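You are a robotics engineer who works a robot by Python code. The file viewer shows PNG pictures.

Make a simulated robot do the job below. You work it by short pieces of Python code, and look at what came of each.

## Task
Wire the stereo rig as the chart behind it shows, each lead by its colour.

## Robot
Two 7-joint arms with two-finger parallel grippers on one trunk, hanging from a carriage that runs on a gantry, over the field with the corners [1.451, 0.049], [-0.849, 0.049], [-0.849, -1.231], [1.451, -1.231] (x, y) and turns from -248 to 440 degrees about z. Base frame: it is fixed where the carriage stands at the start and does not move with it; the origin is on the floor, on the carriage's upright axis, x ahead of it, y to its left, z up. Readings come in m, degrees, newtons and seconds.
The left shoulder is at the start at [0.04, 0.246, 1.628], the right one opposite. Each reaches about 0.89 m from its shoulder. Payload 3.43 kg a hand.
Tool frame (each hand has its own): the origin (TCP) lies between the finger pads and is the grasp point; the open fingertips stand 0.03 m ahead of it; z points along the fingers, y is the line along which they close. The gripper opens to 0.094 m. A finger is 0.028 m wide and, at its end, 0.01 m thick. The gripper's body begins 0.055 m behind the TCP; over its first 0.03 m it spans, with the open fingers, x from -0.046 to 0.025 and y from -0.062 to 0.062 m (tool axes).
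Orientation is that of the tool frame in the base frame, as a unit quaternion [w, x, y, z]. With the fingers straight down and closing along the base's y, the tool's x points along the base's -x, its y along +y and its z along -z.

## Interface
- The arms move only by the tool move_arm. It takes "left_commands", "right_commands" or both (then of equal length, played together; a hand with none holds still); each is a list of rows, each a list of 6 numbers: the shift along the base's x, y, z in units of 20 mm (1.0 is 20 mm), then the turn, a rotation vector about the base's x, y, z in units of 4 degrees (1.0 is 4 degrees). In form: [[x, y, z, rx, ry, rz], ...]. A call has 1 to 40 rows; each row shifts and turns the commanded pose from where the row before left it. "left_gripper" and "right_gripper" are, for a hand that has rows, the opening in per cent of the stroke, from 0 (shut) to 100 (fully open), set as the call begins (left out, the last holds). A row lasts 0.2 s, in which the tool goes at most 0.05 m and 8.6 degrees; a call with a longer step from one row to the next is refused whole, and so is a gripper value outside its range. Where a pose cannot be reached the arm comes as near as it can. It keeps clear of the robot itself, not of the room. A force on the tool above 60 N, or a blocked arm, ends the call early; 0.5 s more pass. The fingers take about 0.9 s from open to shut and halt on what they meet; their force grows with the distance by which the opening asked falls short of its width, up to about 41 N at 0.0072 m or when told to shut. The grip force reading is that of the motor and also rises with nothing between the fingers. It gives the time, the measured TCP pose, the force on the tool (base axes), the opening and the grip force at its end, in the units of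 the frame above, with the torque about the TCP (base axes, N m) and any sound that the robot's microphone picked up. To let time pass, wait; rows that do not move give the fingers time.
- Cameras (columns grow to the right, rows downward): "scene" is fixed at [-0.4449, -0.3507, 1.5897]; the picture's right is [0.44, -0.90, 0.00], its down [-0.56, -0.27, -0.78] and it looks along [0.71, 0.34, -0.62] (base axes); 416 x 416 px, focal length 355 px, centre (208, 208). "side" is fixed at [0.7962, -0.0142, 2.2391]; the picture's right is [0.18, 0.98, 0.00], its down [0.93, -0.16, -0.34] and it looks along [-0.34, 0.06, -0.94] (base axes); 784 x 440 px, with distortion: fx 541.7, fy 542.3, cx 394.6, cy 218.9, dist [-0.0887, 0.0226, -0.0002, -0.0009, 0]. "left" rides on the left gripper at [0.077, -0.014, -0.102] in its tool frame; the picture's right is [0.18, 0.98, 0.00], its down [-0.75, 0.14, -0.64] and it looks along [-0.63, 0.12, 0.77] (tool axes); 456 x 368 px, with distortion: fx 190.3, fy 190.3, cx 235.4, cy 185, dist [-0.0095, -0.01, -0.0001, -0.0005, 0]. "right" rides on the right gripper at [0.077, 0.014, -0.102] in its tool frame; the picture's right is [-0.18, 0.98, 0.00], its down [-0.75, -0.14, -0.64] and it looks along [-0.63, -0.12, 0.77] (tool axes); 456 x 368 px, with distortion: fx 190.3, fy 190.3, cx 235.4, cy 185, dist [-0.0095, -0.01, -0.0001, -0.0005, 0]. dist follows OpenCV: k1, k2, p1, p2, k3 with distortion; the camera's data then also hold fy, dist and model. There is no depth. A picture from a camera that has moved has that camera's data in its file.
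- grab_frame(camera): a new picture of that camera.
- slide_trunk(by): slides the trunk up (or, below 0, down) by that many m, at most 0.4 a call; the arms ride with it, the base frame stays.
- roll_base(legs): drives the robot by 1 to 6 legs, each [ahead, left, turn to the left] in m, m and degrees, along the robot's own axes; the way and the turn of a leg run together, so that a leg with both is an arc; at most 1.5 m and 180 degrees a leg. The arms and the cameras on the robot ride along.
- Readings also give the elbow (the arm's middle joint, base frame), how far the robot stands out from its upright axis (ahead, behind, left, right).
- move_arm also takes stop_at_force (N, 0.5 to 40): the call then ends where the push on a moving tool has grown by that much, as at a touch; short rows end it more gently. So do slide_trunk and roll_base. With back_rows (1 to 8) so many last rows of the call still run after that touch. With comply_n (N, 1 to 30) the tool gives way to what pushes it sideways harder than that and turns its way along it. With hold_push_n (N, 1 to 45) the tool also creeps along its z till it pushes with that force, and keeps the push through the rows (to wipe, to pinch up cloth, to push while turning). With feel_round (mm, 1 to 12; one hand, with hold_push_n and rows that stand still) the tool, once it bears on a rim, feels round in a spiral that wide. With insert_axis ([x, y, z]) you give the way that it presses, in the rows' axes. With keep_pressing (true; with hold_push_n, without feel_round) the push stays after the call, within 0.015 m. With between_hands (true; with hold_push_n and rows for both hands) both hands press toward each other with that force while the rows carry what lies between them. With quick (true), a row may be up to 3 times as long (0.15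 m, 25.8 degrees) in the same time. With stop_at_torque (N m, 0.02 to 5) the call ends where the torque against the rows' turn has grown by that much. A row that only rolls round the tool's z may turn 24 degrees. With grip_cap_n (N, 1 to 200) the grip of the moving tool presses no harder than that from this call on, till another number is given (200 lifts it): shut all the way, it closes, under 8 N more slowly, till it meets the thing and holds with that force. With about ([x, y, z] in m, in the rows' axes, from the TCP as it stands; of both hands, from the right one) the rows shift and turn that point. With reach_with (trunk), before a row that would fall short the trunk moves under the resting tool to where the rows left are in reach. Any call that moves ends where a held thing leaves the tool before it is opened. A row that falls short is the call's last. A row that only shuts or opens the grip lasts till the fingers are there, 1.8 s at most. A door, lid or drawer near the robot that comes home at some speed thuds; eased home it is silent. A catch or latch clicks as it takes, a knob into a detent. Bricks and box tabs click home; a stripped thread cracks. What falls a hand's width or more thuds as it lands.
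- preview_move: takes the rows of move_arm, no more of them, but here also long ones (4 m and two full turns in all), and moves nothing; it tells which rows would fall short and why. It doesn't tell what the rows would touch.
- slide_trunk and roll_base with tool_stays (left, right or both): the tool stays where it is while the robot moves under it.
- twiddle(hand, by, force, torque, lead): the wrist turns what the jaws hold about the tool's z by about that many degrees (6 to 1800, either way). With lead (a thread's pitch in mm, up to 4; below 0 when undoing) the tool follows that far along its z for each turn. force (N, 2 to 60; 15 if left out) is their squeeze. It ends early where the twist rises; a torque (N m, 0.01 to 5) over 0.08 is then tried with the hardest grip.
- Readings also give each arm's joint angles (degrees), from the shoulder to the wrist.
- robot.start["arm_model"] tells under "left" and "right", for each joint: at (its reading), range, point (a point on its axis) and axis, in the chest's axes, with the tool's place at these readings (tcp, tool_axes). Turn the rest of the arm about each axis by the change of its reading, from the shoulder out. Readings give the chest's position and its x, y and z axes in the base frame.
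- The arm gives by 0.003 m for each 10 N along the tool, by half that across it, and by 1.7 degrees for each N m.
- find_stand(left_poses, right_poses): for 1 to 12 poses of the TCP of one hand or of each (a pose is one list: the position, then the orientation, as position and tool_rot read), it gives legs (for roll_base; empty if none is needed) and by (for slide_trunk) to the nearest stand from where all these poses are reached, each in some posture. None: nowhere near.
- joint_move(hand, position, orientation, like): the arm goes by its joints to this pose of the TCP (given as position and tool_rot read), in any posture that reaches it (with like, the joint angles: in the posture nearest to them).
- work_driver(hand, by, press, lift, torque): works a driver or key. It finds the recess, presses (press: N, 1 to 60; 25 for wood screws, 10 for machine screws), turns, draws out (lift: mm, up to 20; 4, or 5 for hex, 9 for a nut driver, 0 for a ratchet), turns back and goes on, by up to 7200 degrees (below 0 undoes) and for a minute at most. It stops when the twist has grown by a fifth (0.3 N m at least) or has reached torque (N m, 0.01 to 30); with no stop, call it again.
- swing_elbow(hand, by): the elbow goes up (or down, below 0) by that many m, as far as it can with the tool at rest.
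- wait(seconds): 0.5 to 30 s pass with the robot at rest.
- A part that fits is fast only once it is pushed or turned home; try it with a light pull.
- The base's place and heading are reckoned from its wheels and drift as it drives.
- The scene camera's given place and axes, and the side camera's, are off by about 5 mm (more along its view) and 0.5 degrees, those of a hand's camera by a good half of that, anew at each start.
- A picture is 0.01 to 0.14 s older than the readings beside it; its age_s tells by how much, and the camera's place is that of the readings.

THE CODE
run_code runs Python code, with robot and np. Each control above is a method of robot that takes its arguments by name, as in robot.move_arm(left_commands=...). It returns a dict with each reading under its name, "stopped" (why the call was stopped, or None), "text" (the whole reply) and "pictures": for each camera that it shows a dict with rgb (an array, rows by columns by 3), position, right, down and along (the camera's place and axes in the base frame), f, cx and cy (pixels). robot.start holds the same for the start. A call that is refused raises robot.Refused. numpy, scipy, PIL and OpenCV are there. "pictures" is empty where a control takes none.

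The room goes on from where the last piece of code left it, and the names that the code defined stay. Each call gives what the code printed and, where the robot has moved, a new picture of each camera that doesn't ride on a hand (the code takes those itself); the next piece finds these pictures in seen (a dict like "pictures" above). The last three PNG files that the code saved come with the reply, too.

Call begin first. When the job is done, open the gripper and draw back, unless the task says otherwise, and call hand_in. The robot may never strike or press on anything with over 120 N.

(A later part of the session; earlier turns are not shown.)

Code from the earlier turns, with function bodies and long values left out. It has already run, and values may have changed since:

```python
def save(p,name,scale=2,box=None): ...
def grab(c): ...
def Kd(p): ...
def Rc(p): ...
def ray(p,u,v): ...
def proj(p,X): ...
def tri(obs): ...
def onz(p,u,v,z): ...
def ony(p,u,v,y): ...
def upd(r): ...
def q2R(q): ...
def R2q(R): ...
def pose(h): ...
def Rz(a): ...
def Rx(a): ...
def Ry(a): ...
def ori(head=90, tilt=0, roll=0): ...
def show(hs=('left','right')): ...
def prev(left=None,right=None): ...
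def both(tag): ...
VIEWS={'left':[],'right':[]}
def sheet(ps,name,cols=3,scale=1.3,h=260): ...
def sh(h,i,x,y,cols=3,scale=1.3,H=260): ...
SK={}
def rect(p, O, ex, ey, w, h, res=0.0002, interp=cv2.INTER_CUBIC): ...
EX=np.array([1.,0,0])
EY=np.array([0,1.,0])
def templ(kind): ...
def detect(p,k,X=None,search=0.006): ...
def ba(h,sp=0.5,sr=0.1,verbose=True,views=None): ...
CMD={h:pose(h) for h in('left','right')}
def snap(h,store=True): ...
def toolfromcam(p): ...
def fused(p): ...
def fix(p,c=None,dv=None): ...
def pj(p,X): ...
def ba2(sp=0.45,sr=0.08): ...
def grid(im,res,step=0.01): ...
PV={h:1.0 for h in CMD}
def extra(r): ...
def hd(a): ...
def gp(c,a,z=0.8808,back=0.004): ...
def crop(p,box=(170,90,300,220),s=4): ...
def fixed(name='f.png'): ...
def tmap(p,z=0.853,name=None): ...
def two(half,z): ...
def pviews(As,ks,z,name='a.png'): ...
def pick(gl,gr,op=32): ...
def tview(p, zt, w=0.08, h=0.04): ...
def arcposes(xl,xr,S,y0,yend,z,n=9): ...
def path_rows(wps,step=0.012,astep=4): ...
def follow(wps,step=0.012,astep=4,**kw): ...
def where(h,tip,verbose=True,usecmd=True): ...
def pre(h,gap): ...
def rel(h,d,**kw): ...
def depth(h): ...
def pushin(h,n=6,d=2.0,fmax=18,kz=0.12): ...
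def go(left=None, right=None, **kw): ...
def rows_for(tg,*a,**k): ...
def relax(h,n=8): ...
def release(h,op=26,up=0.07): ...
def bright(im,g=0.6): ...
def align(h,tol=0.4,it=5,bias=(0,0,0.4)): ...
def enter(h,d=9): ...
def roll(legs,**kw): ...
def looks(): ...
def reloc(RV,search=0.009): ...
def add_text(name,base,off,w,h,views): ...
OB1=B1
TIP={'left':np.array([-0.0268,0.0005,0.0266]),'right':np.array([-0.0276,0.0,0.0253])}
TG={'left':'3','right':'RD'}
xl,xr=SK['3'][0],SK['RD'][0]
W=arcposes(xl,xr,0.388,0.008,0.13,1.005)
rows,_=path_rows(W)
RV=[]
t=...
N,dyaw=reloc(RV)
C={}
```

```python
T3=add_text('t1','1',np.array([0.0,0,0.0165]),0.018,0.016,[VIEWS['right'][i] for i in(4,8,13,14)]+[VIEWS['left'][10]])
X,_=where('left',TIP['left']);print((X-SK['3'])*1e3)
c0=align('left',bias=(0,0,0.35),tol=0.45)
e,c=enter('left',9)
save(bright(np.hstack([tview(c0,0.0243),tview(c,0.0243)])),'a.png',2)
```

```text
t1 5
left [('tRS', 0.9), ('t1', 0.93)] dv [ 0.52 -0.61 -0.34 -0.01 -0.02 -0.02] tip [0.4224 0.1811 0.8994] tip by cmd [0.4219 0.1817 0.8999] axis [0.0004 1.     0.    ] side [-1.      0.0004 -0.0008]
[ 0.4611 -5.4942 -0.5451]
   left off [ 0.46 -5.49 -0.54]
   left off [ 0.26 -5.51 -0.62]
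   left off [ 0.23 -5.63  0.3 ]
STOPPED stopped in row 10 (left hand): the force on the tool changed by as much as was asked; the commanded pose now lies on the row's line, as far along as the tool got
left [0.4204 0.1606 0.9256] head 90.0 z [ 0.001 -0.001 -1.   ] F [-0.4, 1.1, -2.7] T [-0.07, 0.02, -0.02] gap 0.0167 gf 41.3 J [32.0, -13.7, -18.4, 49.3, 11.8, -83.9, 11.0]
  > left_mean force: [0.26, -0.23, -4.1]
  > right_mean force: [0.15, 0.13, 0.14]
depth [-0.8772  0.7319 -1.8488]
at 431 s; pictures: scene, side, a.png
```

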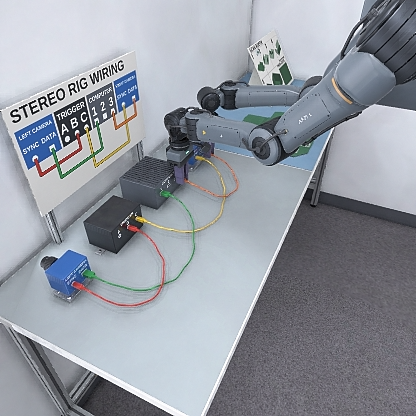

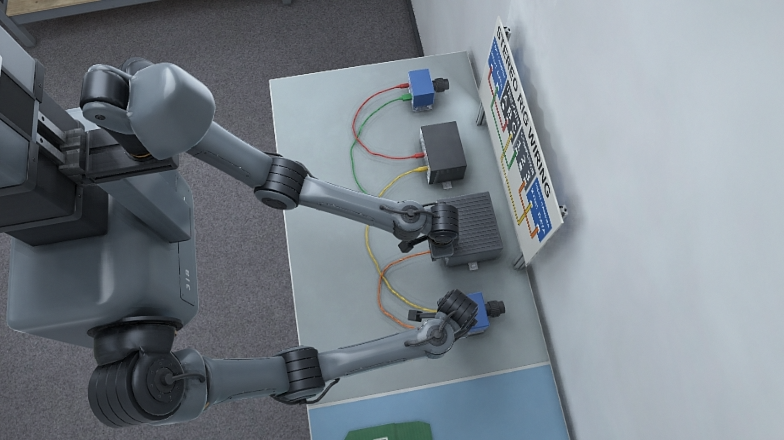

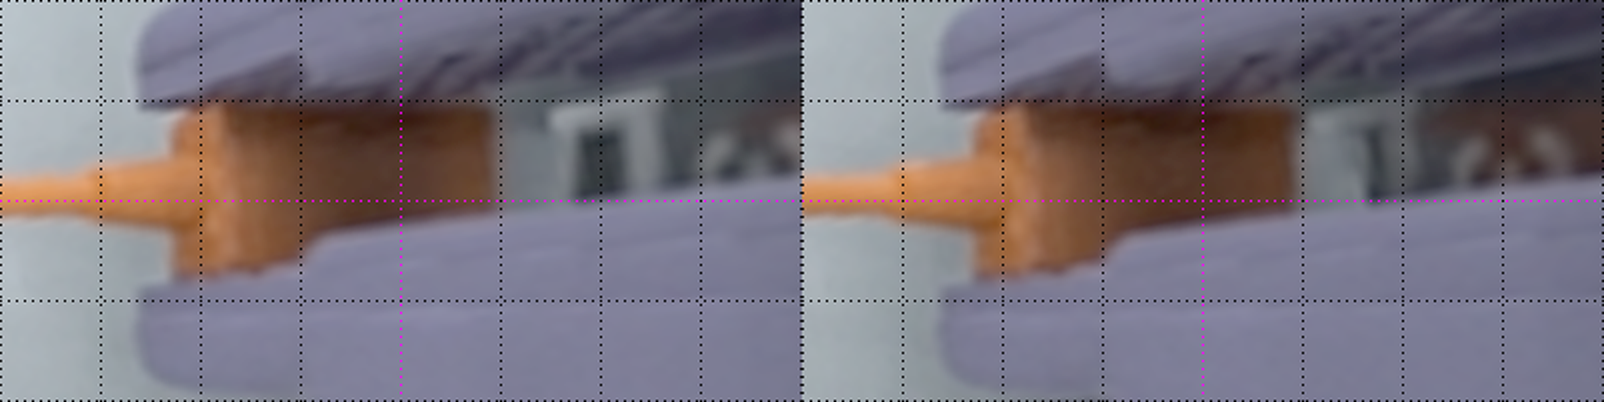

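```python
r=upd(robot.wait(seconds=1.0));extra(r);show(['left'])
X,c1=where('left',TIP['left'],usecmd=False);print((X-SK['3'])*1e3)
r=rel('left',[0,-3.5,0],step=0.002,still=4,free=False)
X,c2=where('left',TIP['left']);print((X-SK['3'])*1e3)
save(bright(np.hstack([tview(c1,0.0243,0.06,0.03),tview(c2,0.0243,0.06,0.03)]),0.5),'a.png',3)
```

```text
> left_mean force: [0.76, -0.42, -5.11]
  > right_mean force: [-0.05, -0.03, -0.13]
left [0.4202 0.1606 0.9258] head 89.8 z [ 0.001 -0.004 -1.   ] F [0.8, 0.1, -4.4] T [-0.13, -0.02, 0.0] gap 0.0167 gf 41.1 J [32.1, -13.7, -18.2, 49.2, 11.7, -84.0, 10.9]
left [('t1', 0.92)] dv [ 0.57 -0.18 -0.72 -0.01 -0.03  0.  ] tip [0.421  0.1874 0.8981] tip by cmd [0.4214 0.1874 0.901 ] axis [ 0.0018  1.     -0.0053] side [-1.      0.0018 -0.001 ]
[-0.8933  0.749  -1.8652]
  > left_mean force: [0.05, 0.11, -0.07]
  > right_mean force: [0.1, -0.14, -0.11]
left [0.4222 0.1578 0.9279] head 90.0 z [ 0. -0. -1.] F [0.5, 0.8, -0.3] T [0.01, 0.01, -0.03] gap 0.0167 gf 41.3 J [30.9, -13.3, -19.0, 51.4, 12.1, -84.7, 10.9]
left [('tRS', 0.9), ('t1', 0.92)] dv [ 0.6  -0.63 -0.44 -0.01 -0.03 -0.01] tip [0.4218 0.1835 0.9005] tip by cmd [0.4214 0.1839 0.901 ] axis [ 0.      1.     -0.0001] side [-1.      0.     -0.0003]
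[-0.099  -3.1653  0.5859]
at 434 s; pictures: scene, side, a.png
```

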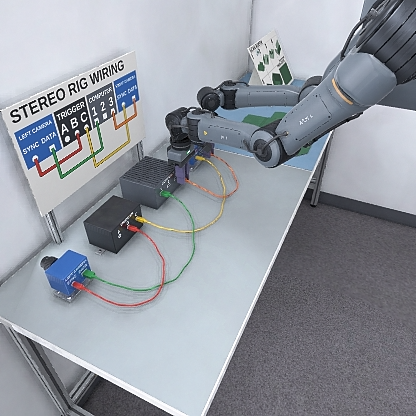

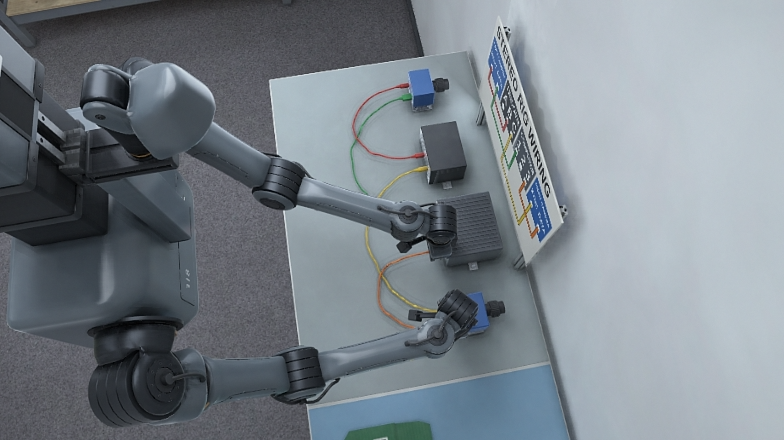

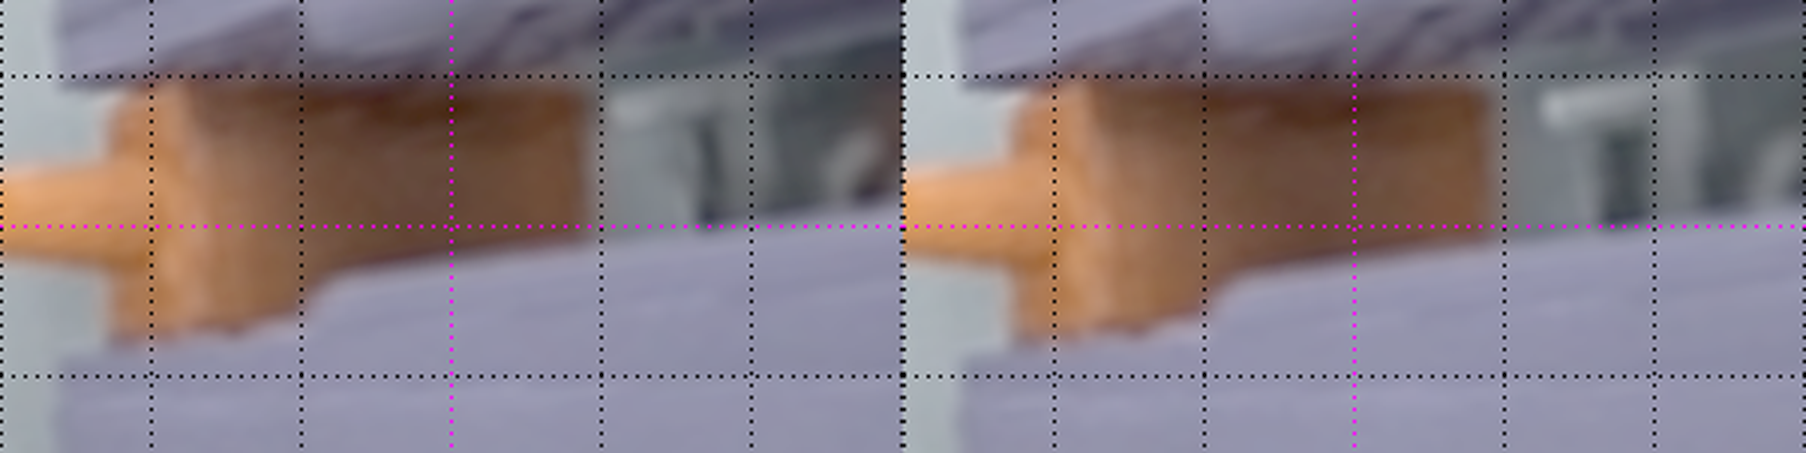

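```python
rel('left',[-0.3,0,-1.6],still=4,free=False,quiet=True)
X,c0=where('left',TIP['left']);print((X-SK['3'])*1e3)
for i in range(5):
    r=rel('left',[0,1.3,0],step=0.001,still=4,free=False,quiet=True)
    e,c=depth('left');print(e.round(2),r['left_mean force'],r['left_wrist_torque'])
    if r['left_mean force'][1]<-6: break
save(bright(np.hstack([tview(c0,0.0243,0.06,0.03),tview(c,0.0243,0.06,0.03)]),0.5),'a.png',3)
```

```text
left [('tRS', 0.89), ('t1', 0.93)] dv [ 0.51 -0.12 -0.17 -0.   -0.02 -0.01] tip [0.4214 0.1842 0.8993] tip by cmd [0.4211 0.1839 0.8994] axis [ 0.      1.     -0.0003] side [-1.      0.     -0.0006]
[-0.5472 -2.4653 -0.6497]
[-0.48 -1.91 -0.08] [0.41, -0.18, -0.05] [0.04, -0.01, 0.01]
[-0.83 -0.96 -0.11] [-0.26, 0.09, -0.02] [0.02, 0.0, 0.0]
[-1.18  1.25 -2.12] [0.25, -0.32, -0.16] [-0.02, 0.0, 0.0]
[-0.54  1.76 -1.57] [-0.31, -1.79, 0.7] [-0.03, 0.04, 0.02]
[-1.08  2.44 -2.19] [0.64, -2.31, 0.7] [-0.06, -0.03, 0.01]
at 442 s; pictures: scene, side, a.png
```

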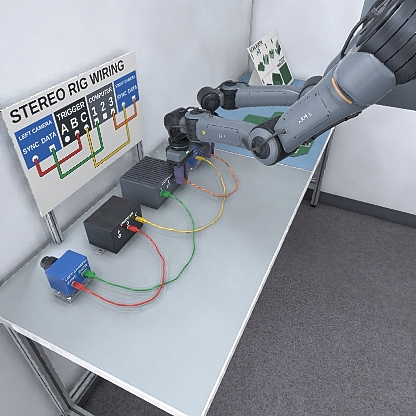

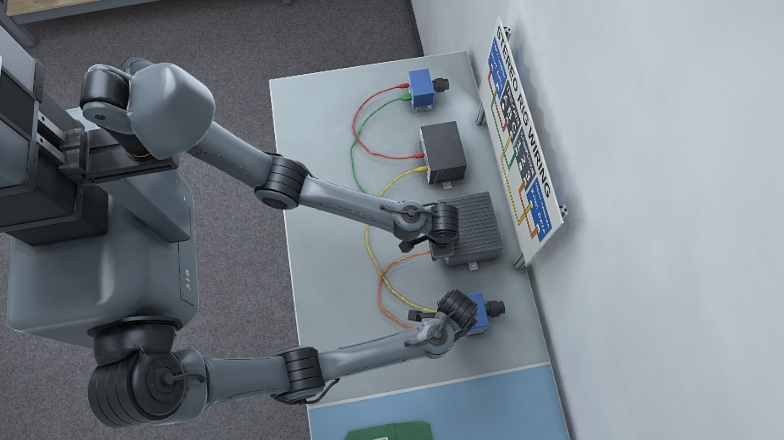

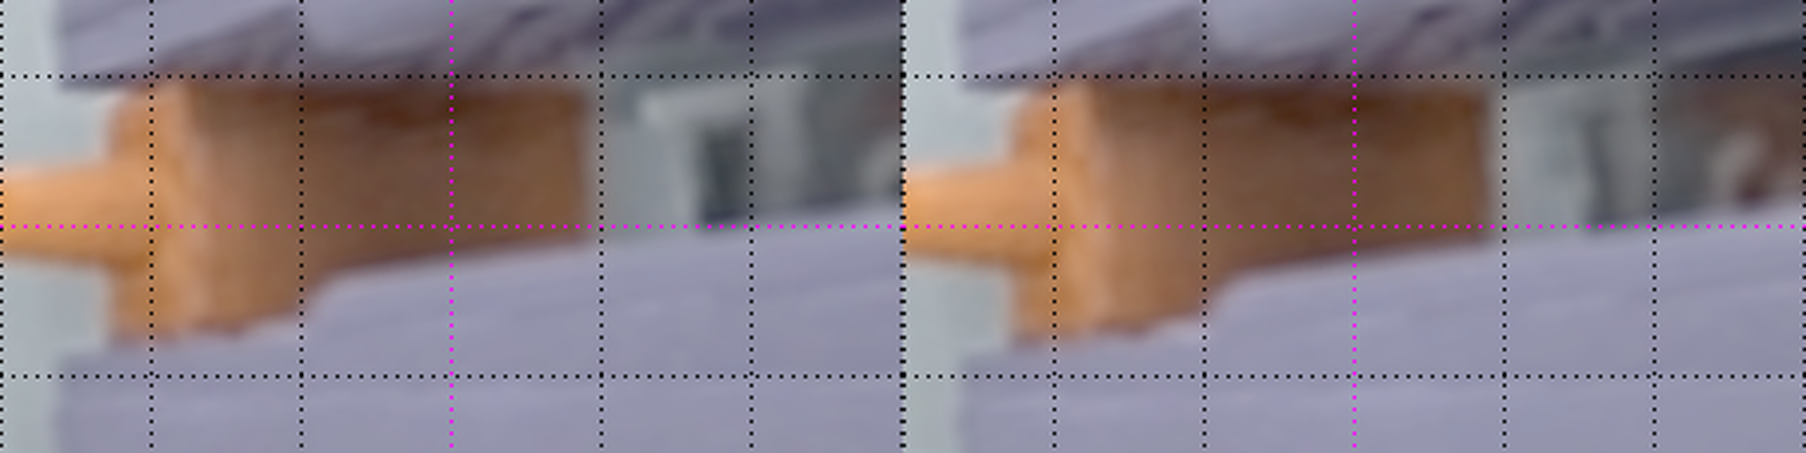

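```python
c=pushin('left',10,1.4,16)
X,_=where('left',TIP['left'],usecmd=False)
save(bright(np.hstack([tview(c0,0.0243,0.06,0.03),tview(c,0.0243,0.06,0.03)]),0.5),'a.png',3)
```

```text
0 off [-0.5  2.9 -1.6] cmd [0.4216 0.165  0.926 ] F [0.27, -5.28, 2.21] T [-0.07, -0.02, -0.04] []
1 off [-0.7  4.  -1.9] cmd [0.4216 0.1664 0.9263] F [1.25, -5.94, 0.65] T [-0.14, -0.02, -0.04] []
2 off [-0.1  4.4 -1.6] cmd [0.4216 0.1678 0.9263] F [-0.52, -6.7, 3.37] T [-0.12, -0.04, 0.06] []
3 off [ 0.2  4.1 -1.1] cmd [0.4216 0.1692 0.9267] F [-0.04, -8.27, 2.51] T [-0.17, -0.02, -0.01] []
4 off [-0.1  5.4 -1.7] cmd [0.4216 0.1706 0.927 ] F [0.16, -10.99, 3.06] T [-0.22, -0.01, -0.03] []
5 off [-0.4  7.7 -1.9] cmd [0.4216 0.172  0.9273] F [-0.27, -8.68, 1.88] T [-0.16, -0.02, 0.02] []
6 off [-0.3  7.9 -1.7] cmd [0.4216 0.1734 0.9276] F [0.9, -8.94, 0.03] T [-0.19, -0.04, -0.04] []
7 off [-0.6  9.2 -2.2] cmd [0.4216 0.1748 0.9276] F [1.2, -9.36, 0.2] T [-0.23, -0.02, -0.08] ['heard: snap']
8 off [-0.2  9.6 -1.7] cmd [0.4216 0.1762 0.9276] F [0.13, -10.28, 1.55] T [-0.17, -0.03, 0.0] []
9 off [-0.3  9.6 -1.9] cmd [0.4216 0.1776 0.9278] F [0.39, -17.98, 7.08] T [-0.24, 0.01, 0.03] []
left [('t2', 0.89), ('t1', 0.91)] dv [ 1.58  0.11 -0.58 -0.   -0.02  0.01] tip [0.4217 0.1962 0.898 ] tip by cmd [0.4211 0.2044 0.9012] axis [ 0.0021  0.9998 -0.0203] side [-1.      0.0022  0.0016]
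at 453 s; pictures: scene, side, a.png
```

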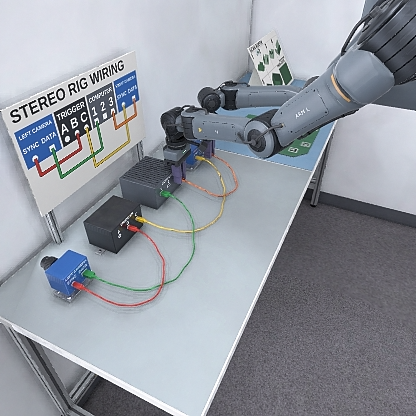

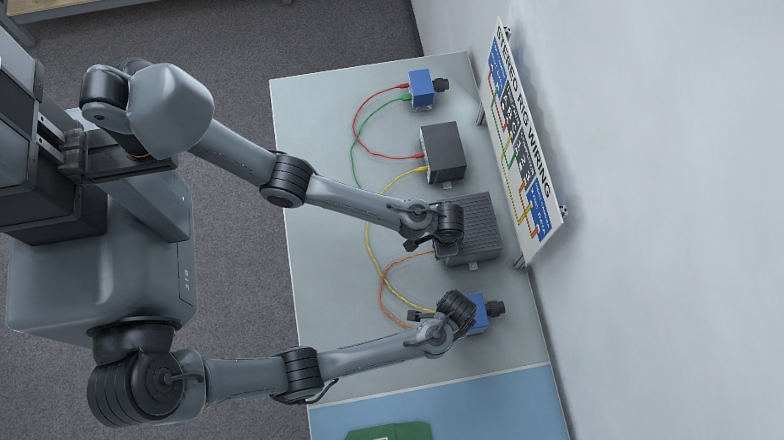

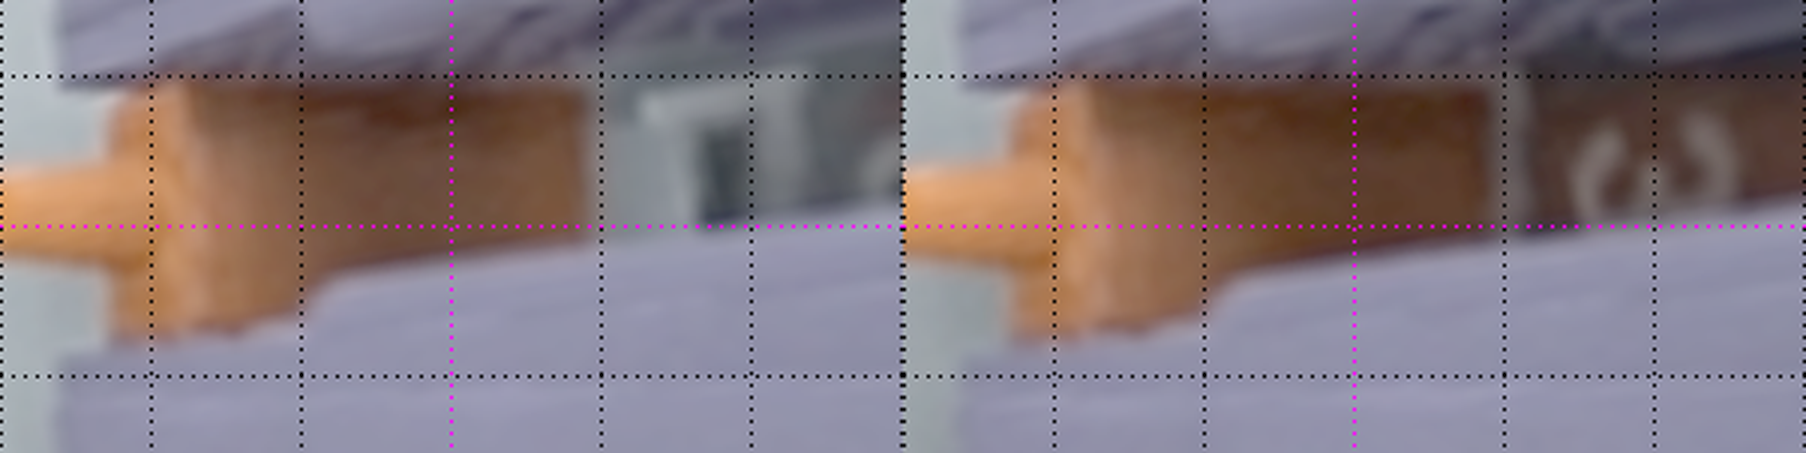

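```python
c=pushin('left',1,1.0,19)
rel('left',[0,-7.5,-1.8],step=0.002,still=3,free=False,quiet=True)
c=release('left',op=33)
p=fix(snap('left',False))
save(bright(np.hstack([crop(c,(150,70,310,230)),crop(p,(150,70,310,230))]),0.8),'b.png',1.0)
c0=align('right',bias=(0,0,0.0),tol=0.45)
def creep(h,n=8):
    for i in range(n):
        r=rel(h,[0,1.3,0],step=0.001,still=4,free=False,quiet=True)
        e,c=depth(h);F=r[h+'_mean force'];print(e.round(2),F,r[h+'_wrist_torque'])
        if np.linalg.norm(F)>4: break
    return c
c=creep('right')
save(bright(np.hstack([tview(c0,0.0243,0.06,0.03),tview(c,0.0243,0.06,0.03)]),0.5),'a.png',3)
```

```text
resync left [-0.8373 -8.3    -2.4554] 1.23
0 off [-0.2  9.6 -1.8] cmd [0.4216 0.1786 0.9284] F [-1.41, -17.98, 5.25] T [-0.27, 0.04, 0.03] []
  relax [0.4216 0.1701 0.9266] [0.75, 1.26, -3.38] []
  relax [0.4217 0.1705 0.9262] [0.3, 1.32, -3.74] []
  relax [0.4218 0.1709 0.9258] [-0.88, -3.06, 0.92] []
  relax [0.4216 0.1699 0.9259] [-1.94, -1.41, 0.39] []
  relax [0.4213 0.1694 0.9259] [-1.2, 2.44, -1.28] []
  relax [0.4212 0.1702 0.9258] [-0.25, 0.04, 0.66] []
  > left_mean force: [0.01, -0.05, -0.02]
  > right_mean force: [-0.17, 0.02, -0.19]
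left [0.4208 0.1698 0.9254] head 90.0 z [ 0.  0. -1.] F [0.3, 0.7, 0.7] T [-0.03, -0.01, -0.03] gap 0.0306 gf 0.1 J [34.2, -14.2, -17.4, 45.9, 11.3, -82.4, 11.0]
after opening [-0.6997 10.0658 -1.9048]
  > left_mean force: [-0.01, -0.43, -0.24]
  > right_mean force: [0.46, 0.06, -0.14]
left [0.4208 0.1451 0.9945] head 90.0 z [-0.003  0.    -1.   ] F [-0.4, 0.0, 0.0] T [0.03, -0.01, 0.01] gap 0.0306 gf 0.0 J [28.2, -10.8, -23.0, 67.3, 14.0, -97.6, 11.3]
   right off [-0.88 -5.78 -0.34]
   right off [ 0.41 -5.65 -1.13]
   right off [ 0.23 -5.99  1.18]
   right off [ 0.42 -6.34  0.24]
   right off [ 0.42 -6.22  0.28]
[-0.05 -5.1  -0.1 ] [-0.08, 0.26, -0.07] [-0.02, -0.02, -0.01]
[ 0.82 -4.11  0.64] [0.13, -0.06, -0.06] [-0.01, 0.0, -0.01]
[ 1.35 -2.87 -0.07] [-0.01, 0.04, -0.58] [-0.02, 0.0, -0.05]
[-0.27 -1.86  0.62] [0.1, 0.29, -0.25] [-0.01, -0.01, -0.02]
[ 0.18 -0.47  0.56] [-0.13, -0.01, -0.21] [-0.02, 0.04, -0.03]
[-0.22  0.49  0.34] [0.03, -0.11, -0.43] [0.0, -0.01, 0.01]
[-0.17  1.31 -0.03] [-0.49, -1.08, -0.67] [-0.03, 0.02, -0.01]
[-0.02  2.65 -0.25] [0.12, -4.04, 1.4] [-0.08, 0.04, 0.02]
at 480 s; pictures: scene, side, b.png, a.png
```

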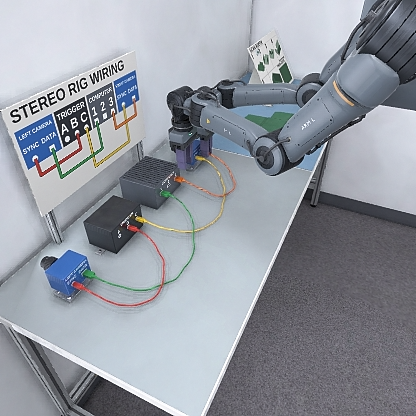

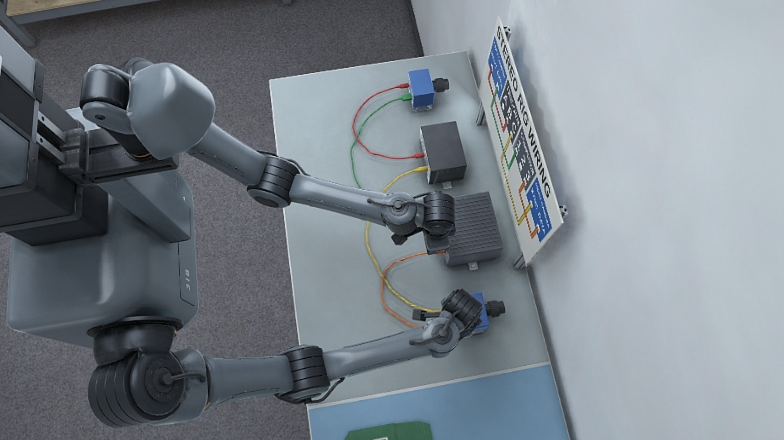

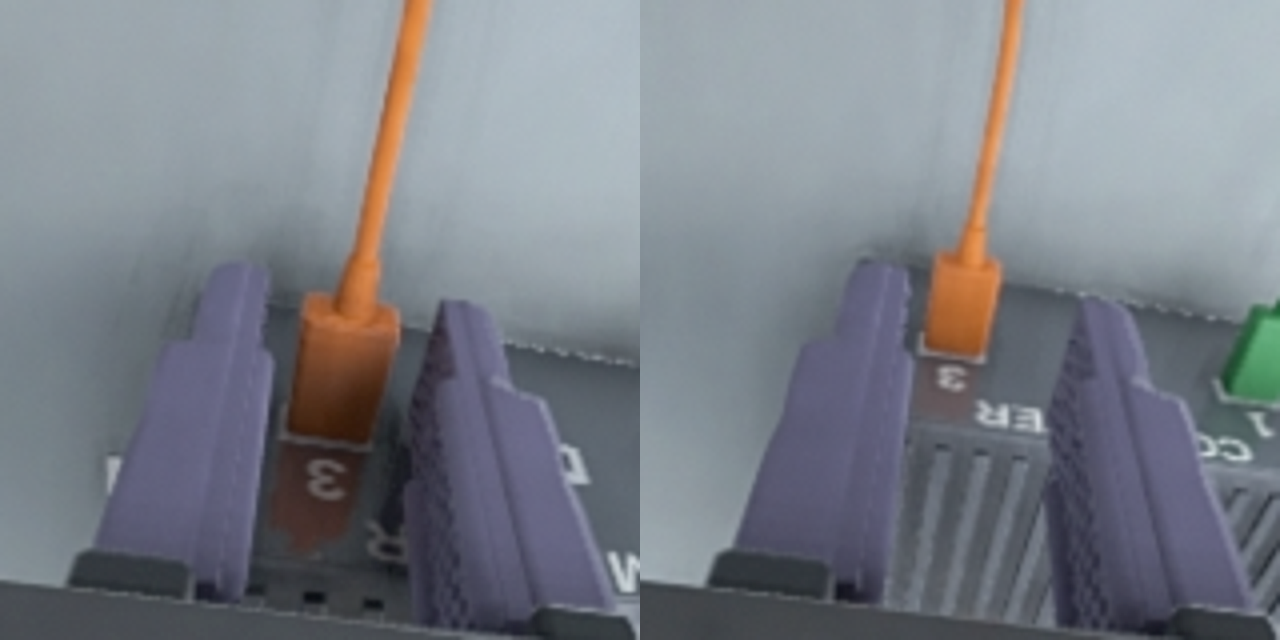

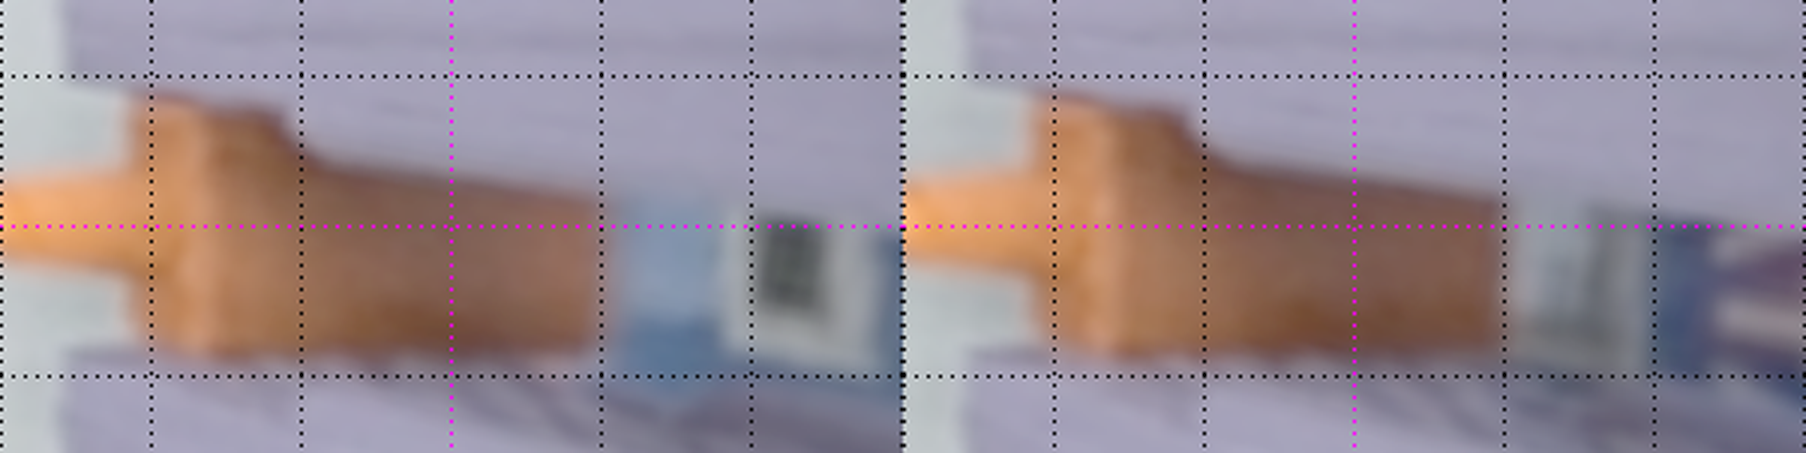

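```python
c=pushin('right',12,1.5,16)
save(bright(np.hstack([tview(c0,0.0243,0.06,0.03),tview(c,0.0243,0.06,0.03)]),0.5),'a.png',3)
```

```text
0 off [ 0.   2.5 -0.1] cmd [0.6152 0.1658 0.9255] F [-0.2, -4.24, 0.03] T [-0.13, 0.0, 0.03] []
1 off [0.1 3.4 0.2] cmd [0.6152 0.1673 0.9255] F [1.0, -6.58, 0.84] T [-0.15, -0.03, 0.0] []
2 off [-0.   4.3 -0.3] cmd [0.6152 0.1688 0.9255] F [1.41, -8.61, 4.0] T [-0.16, 0.0, -0.04] []
3 off [-0.   5.4 -0.5] cmd [0.6152 0.1703 0.9259] F [0.27, -10.58, 3.58] T [-0.21, -0.01, -0.04] []
4 off [-0.1  6.  -0.9] cmd [0.6152 0.1718 0.9264] F [-0.58, -12.09, 3.9] T [-0.23, 0.06, 0.04] []
5 off [ 0.1  9.  -0.3] cmd [0.6152 0.1733 0.9268] F [-0.21, -8.58, -0.61] T [-0.21, 0.01, 0.01] ['heard: snap']
6 off [-0.1  9.6 -0.7] cmd [0.6152 0.1748 0.9268] F [0.49, -11.39, 4.23] T [-0.2, -0.02, -0.02] []
7 off [ 0.1  9.3 -0.2] cmd [0.6152 0.1763 0.9274] F [0.46, -15.88, 4.54] T [-0.26, -0.01, -0.01] []
resync right [-0.1245 -9.1336 -2.199 ] 0.92
8 off [-0.   9.7 -0.7] cmd [0.6152 0.1778 0.9279] F [1.0, -16.15, 2.82] T [-0.28, -0.04, -0.01] []
at 490 s; pictures: scene, side, a.png
```

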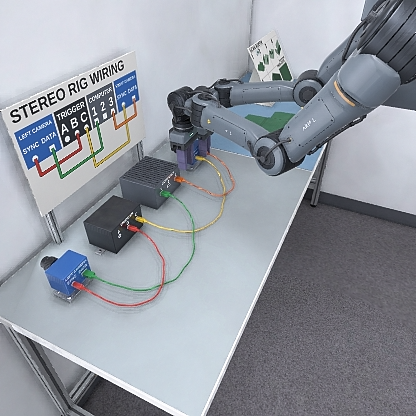

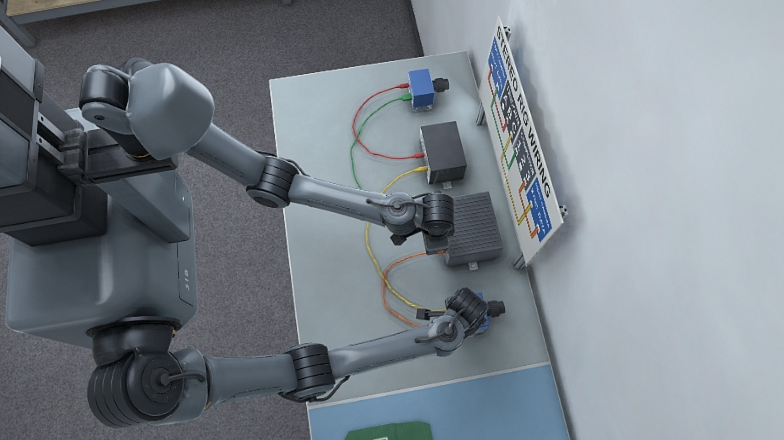

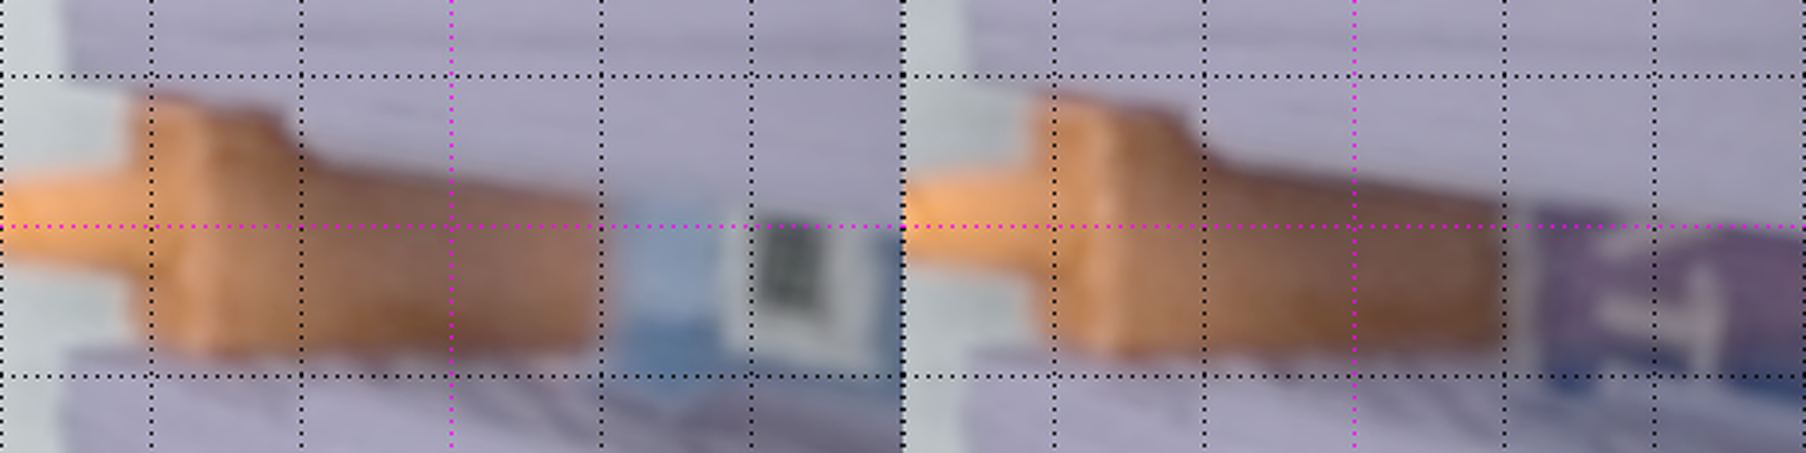

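```python
rel('right',[0,-7.5,-2.0],step=0.002,still=3,free=False,quiet=True)
c=release('right',op=30)
go(left=([0.36,0.13,1.02],ori(120)),right=([0.63,0.13,1.02],ori(60)),left_gripper=100,right_gripper=100,quiet=True)
INS={}
tl=([0.30,0.155,1.005],ori(180));tr=([0.66,0.155,1.005],ori(0))
prev(left=tl,right=tr)
go(left=tl,right=tr,still=3)
a=fix(snap('left',False));b=fix(snap('right',False))
INS['1']=INS['3']=a;INS['RS']=INS['RD']=b
def insp(ks,name):
    ims=[grid(rect(INS[k],[SK[k][0],0.177,0.903],EX,EY,0.04,0.06,0.0002),0.0002) for k in ks]
    save(bright(np.hstack(ims),0.8),name,2)
insp(['1','RS','RD'],'a.png');sheet([a,b],'b.png',2,2)
```

```text
relax [0.6154 0.1689 0.9261] [0.32, -0.71, -0.39] []
  > left_mean force: [0.15, 0.06, 0.15]
  > right_mean force: [0.18, -0.02, -0.25]
right [0.6152 0.1682 0.9253] head 90.0 z [-0.001  0.001 -1.   ] F [1.7, 0.4, 0.3] T [-0.03, 0.01, 0.05] gap 0.0277 gf 0.0 J [30.5, -0.8, -6.4, 55.8, -34.0, -85.3, 39.8]
after opening [-0.1457  9.4225  0.0476]
  > left_mean force: [0.18, 0.27, -0.21]
  > right_mean force: [0.68, -0.4, 0.24]
right [0.616  0.1449 0.9945] head 90.0 z [-0.001  0.001 -1.   ] F [0.1, 0.0, 0.0] T [0.0, 0.0, 0.02] gap 0.0277 gf 0.0 J [24.8, -6.9, 3.1, 74.8, -39.0, -101.9, 38.4]
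every row is in reach
  > left_mean force: [-0.06, -0.04, -0.24]
  > right_mean force: [-0.48, 0.13, 0.08]
left [0.298  0.157  1.0059] head -179.9 z [ 0.002 -0.002 -1.   ] F [0.2, -0.4, 0.4] T [0.05, -0.05, -0.02] gap 0.0942 gf 0.1 J [30.0, -1.9, -22.8, 69.7, 49.7, -102.9, 61.9]
right [0.6603 0.155  1.0054] head -0.1 z [-0.002  0.    -1.   ] F [0.6, -0.5, 0.2] T [0.01, -0.01, 0.06] gap 0.094 gf 0.0 J [23.8, -1.8, -4.2, 78.3, 0.9, -102.2, 93.8]
at 502 s; pictures: scene, side, a.png, b.png
```

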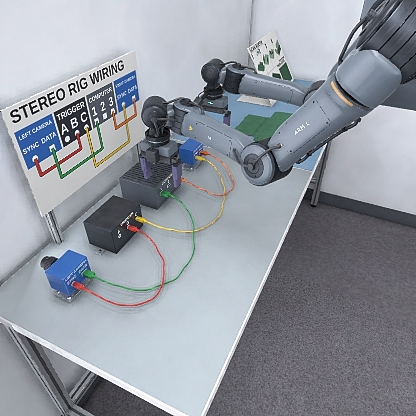

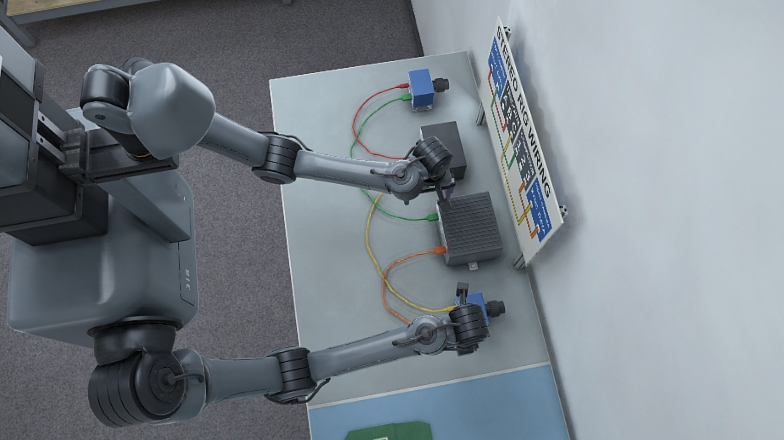

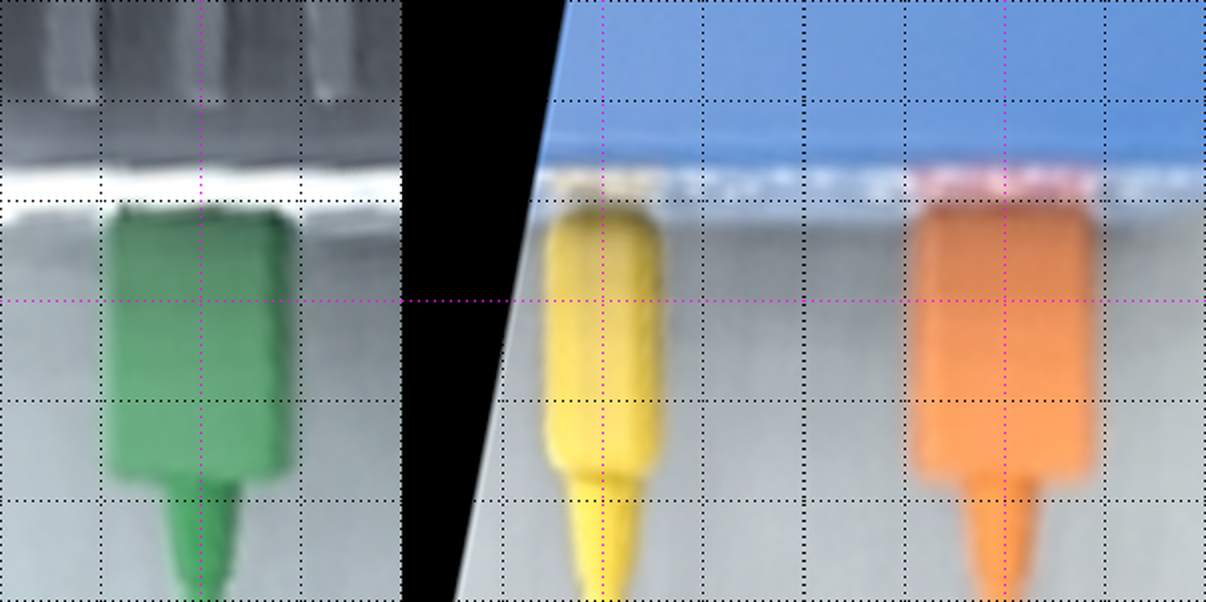

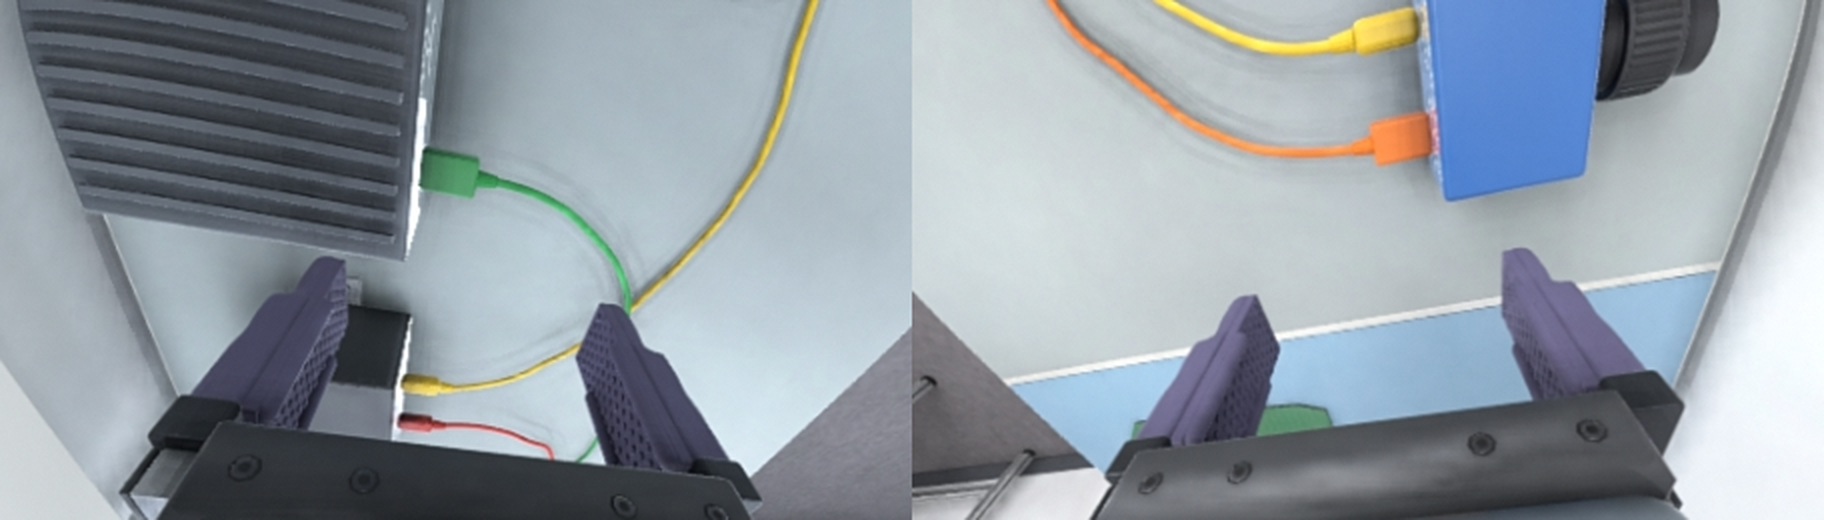

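```python
go(left=([0.30,0.155,1.02],None),right=([0.66,0.155,1.02],None),quiet=True)
roll([[0,0.185,0]])
go(left=([0.11,0.155,1.01],ori(180)),right=([0.465,0.155,1.01],ori(0)),still=3,quiet=True)
a=fix(snap('left',False));b=fix(snap('right',False))
INS['C']=INS['B']=a;INS['3']=b
go(left=([-0.11,0.15,1.01],ori(180)),still=3)
a2=fix(snap('left',False));INS['LS']=INS['LD']=a2
insp(['LS','LD','B','C','3'],'a.png');sheet([a2,a,b],'b.png',3,1.3)
```

```text
None [0.2683, -0.4085, 89.7]
left [0.1155 0.1554 1.0196] head 179.8 z [-0.    -0.004 -1.   ] F [0.2, -0.1, -0.8] T [-0.04, -0.03, 0.0] gap 0.0942 gf 0.1 J [30.3, -0.4, -24.9, 72.1, 50.2, -105.8, 62.8]
right [0.4745 0.1546 1.0205] head -0.1 z [-0.002  0.    -1.   ] F [0.2, -0.2, -0.1] T [0.0, 0.0, 0.0] gap 0.094 gf 0.0 J [24.2, -1.8, -4.3, 80.2, 1.1, -104.4, 93.7]
  > left_mean force: [-0.32, 0.12, 0.13]
  > right_mean force: [0.08, 0.11, 0.04]
left [-0.1095  0.1495  1.011 ] head -179.8 z [ 0.004  0.002 -1.   ] F [0.1, -0.5, 0.2] T [-0.02, 0.01, -0.03] gap 0.0942 gf 0.0 J [27.2, 9.8, 0.0, 72.3, 42.7, -103.2, 43.9]
at 509 s; pictures: scene, side, b.png
```

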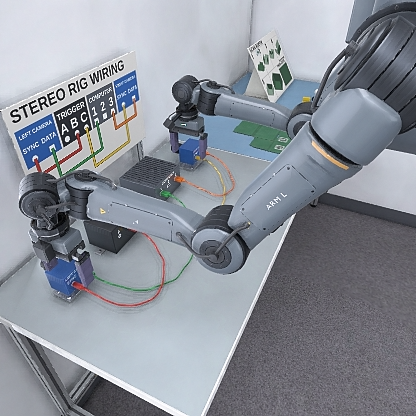

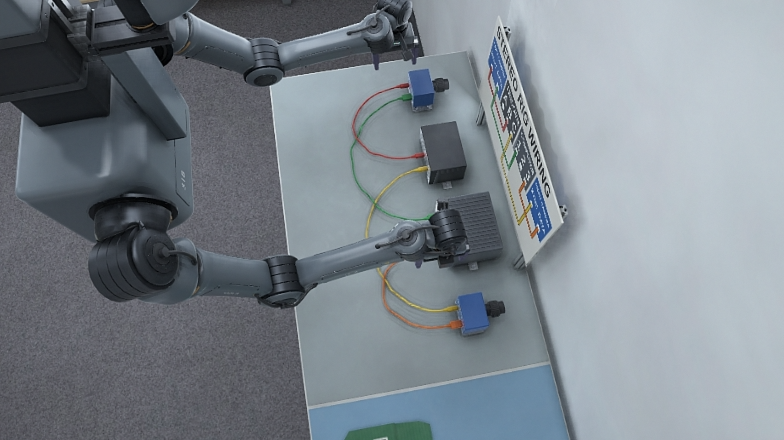

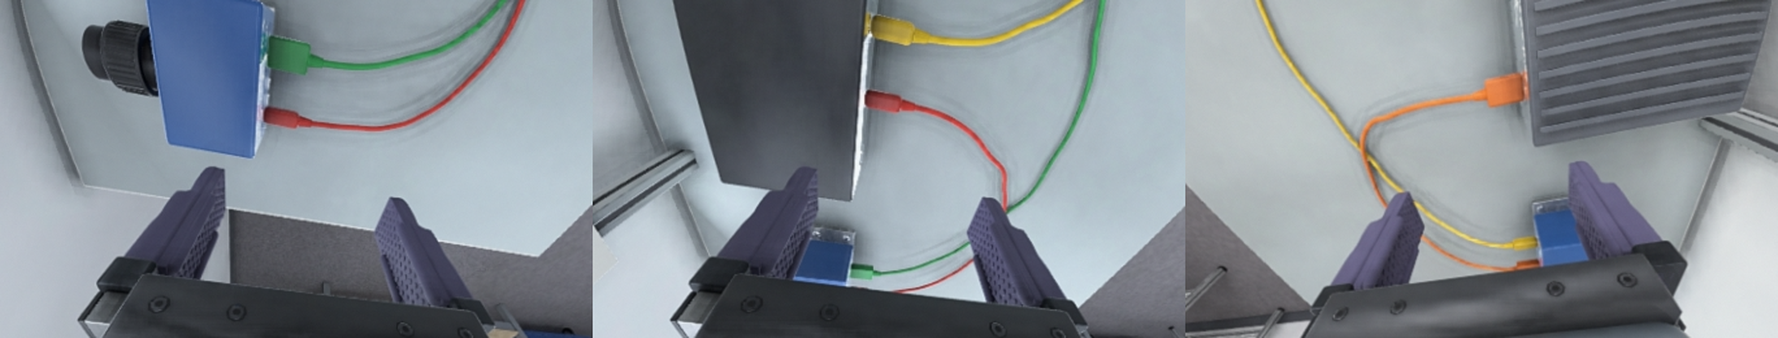

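```python
ims=[grid(rect(INS[k],[SK[k][0],0.177,0.903],EX,EY,0.036,0.06,0.0002),0.0002) for k in['LS','LD','B','C','3']]
save(np.hstack(ims),'insp.png',1.8)
go(left=([-0.08,0.08,1.04],ori(140)),right=([0.52,0.08,1.04],ori(45)),quiet=True)
r=upd(robot.slide_trunk(by=0.2))
for h in CMD: CMD[h]=pose(h)
go(left=([0.0,0.08,1.24],ori(90)),right=([0.54,0.08,1.24],ori(90)),quiet=True)
roll([[-0.42,0,0]])
r=upd(robot.wait(seconds=3));extra(r)
fixed('final.png');
```

```text
resync left [-33.6  -1.3  -8.7] 21.19
resync right [-8.4  1.1 -8.5] 16.35
None [0.2674, -0.8378, 89.7]
left [-0.0325 -0.3491  1.2305] head 111.0 z [-0.006 -0.001 -1.   ] F [-0.3, -0.3, -0.4] T [0.0, 0.0, -0.02] gap 0.0942 gf 0.0 J [15.9, -6.0, 18.6, 99.0, -26.8, -114.8, 29.5]
right [ 0.5333 -0.3512  1.2334] head 73.3 z [-0.002 -0.001 -1.   ] F [-0.4, 0.3, -0.8] T [0.0, 0.01, -0.01] gap 0.094 gf 0.2 J [15.1, -8.1, 14.4, 99.9, -27.2, -115.3, 29.2]
  > left_mean force: [0.06, 0.02, 0.1]
  > right_mean force: [0.04, 0.11, -0.04]
at 523 s; pictures: scene, side, insp.png, final.png
```

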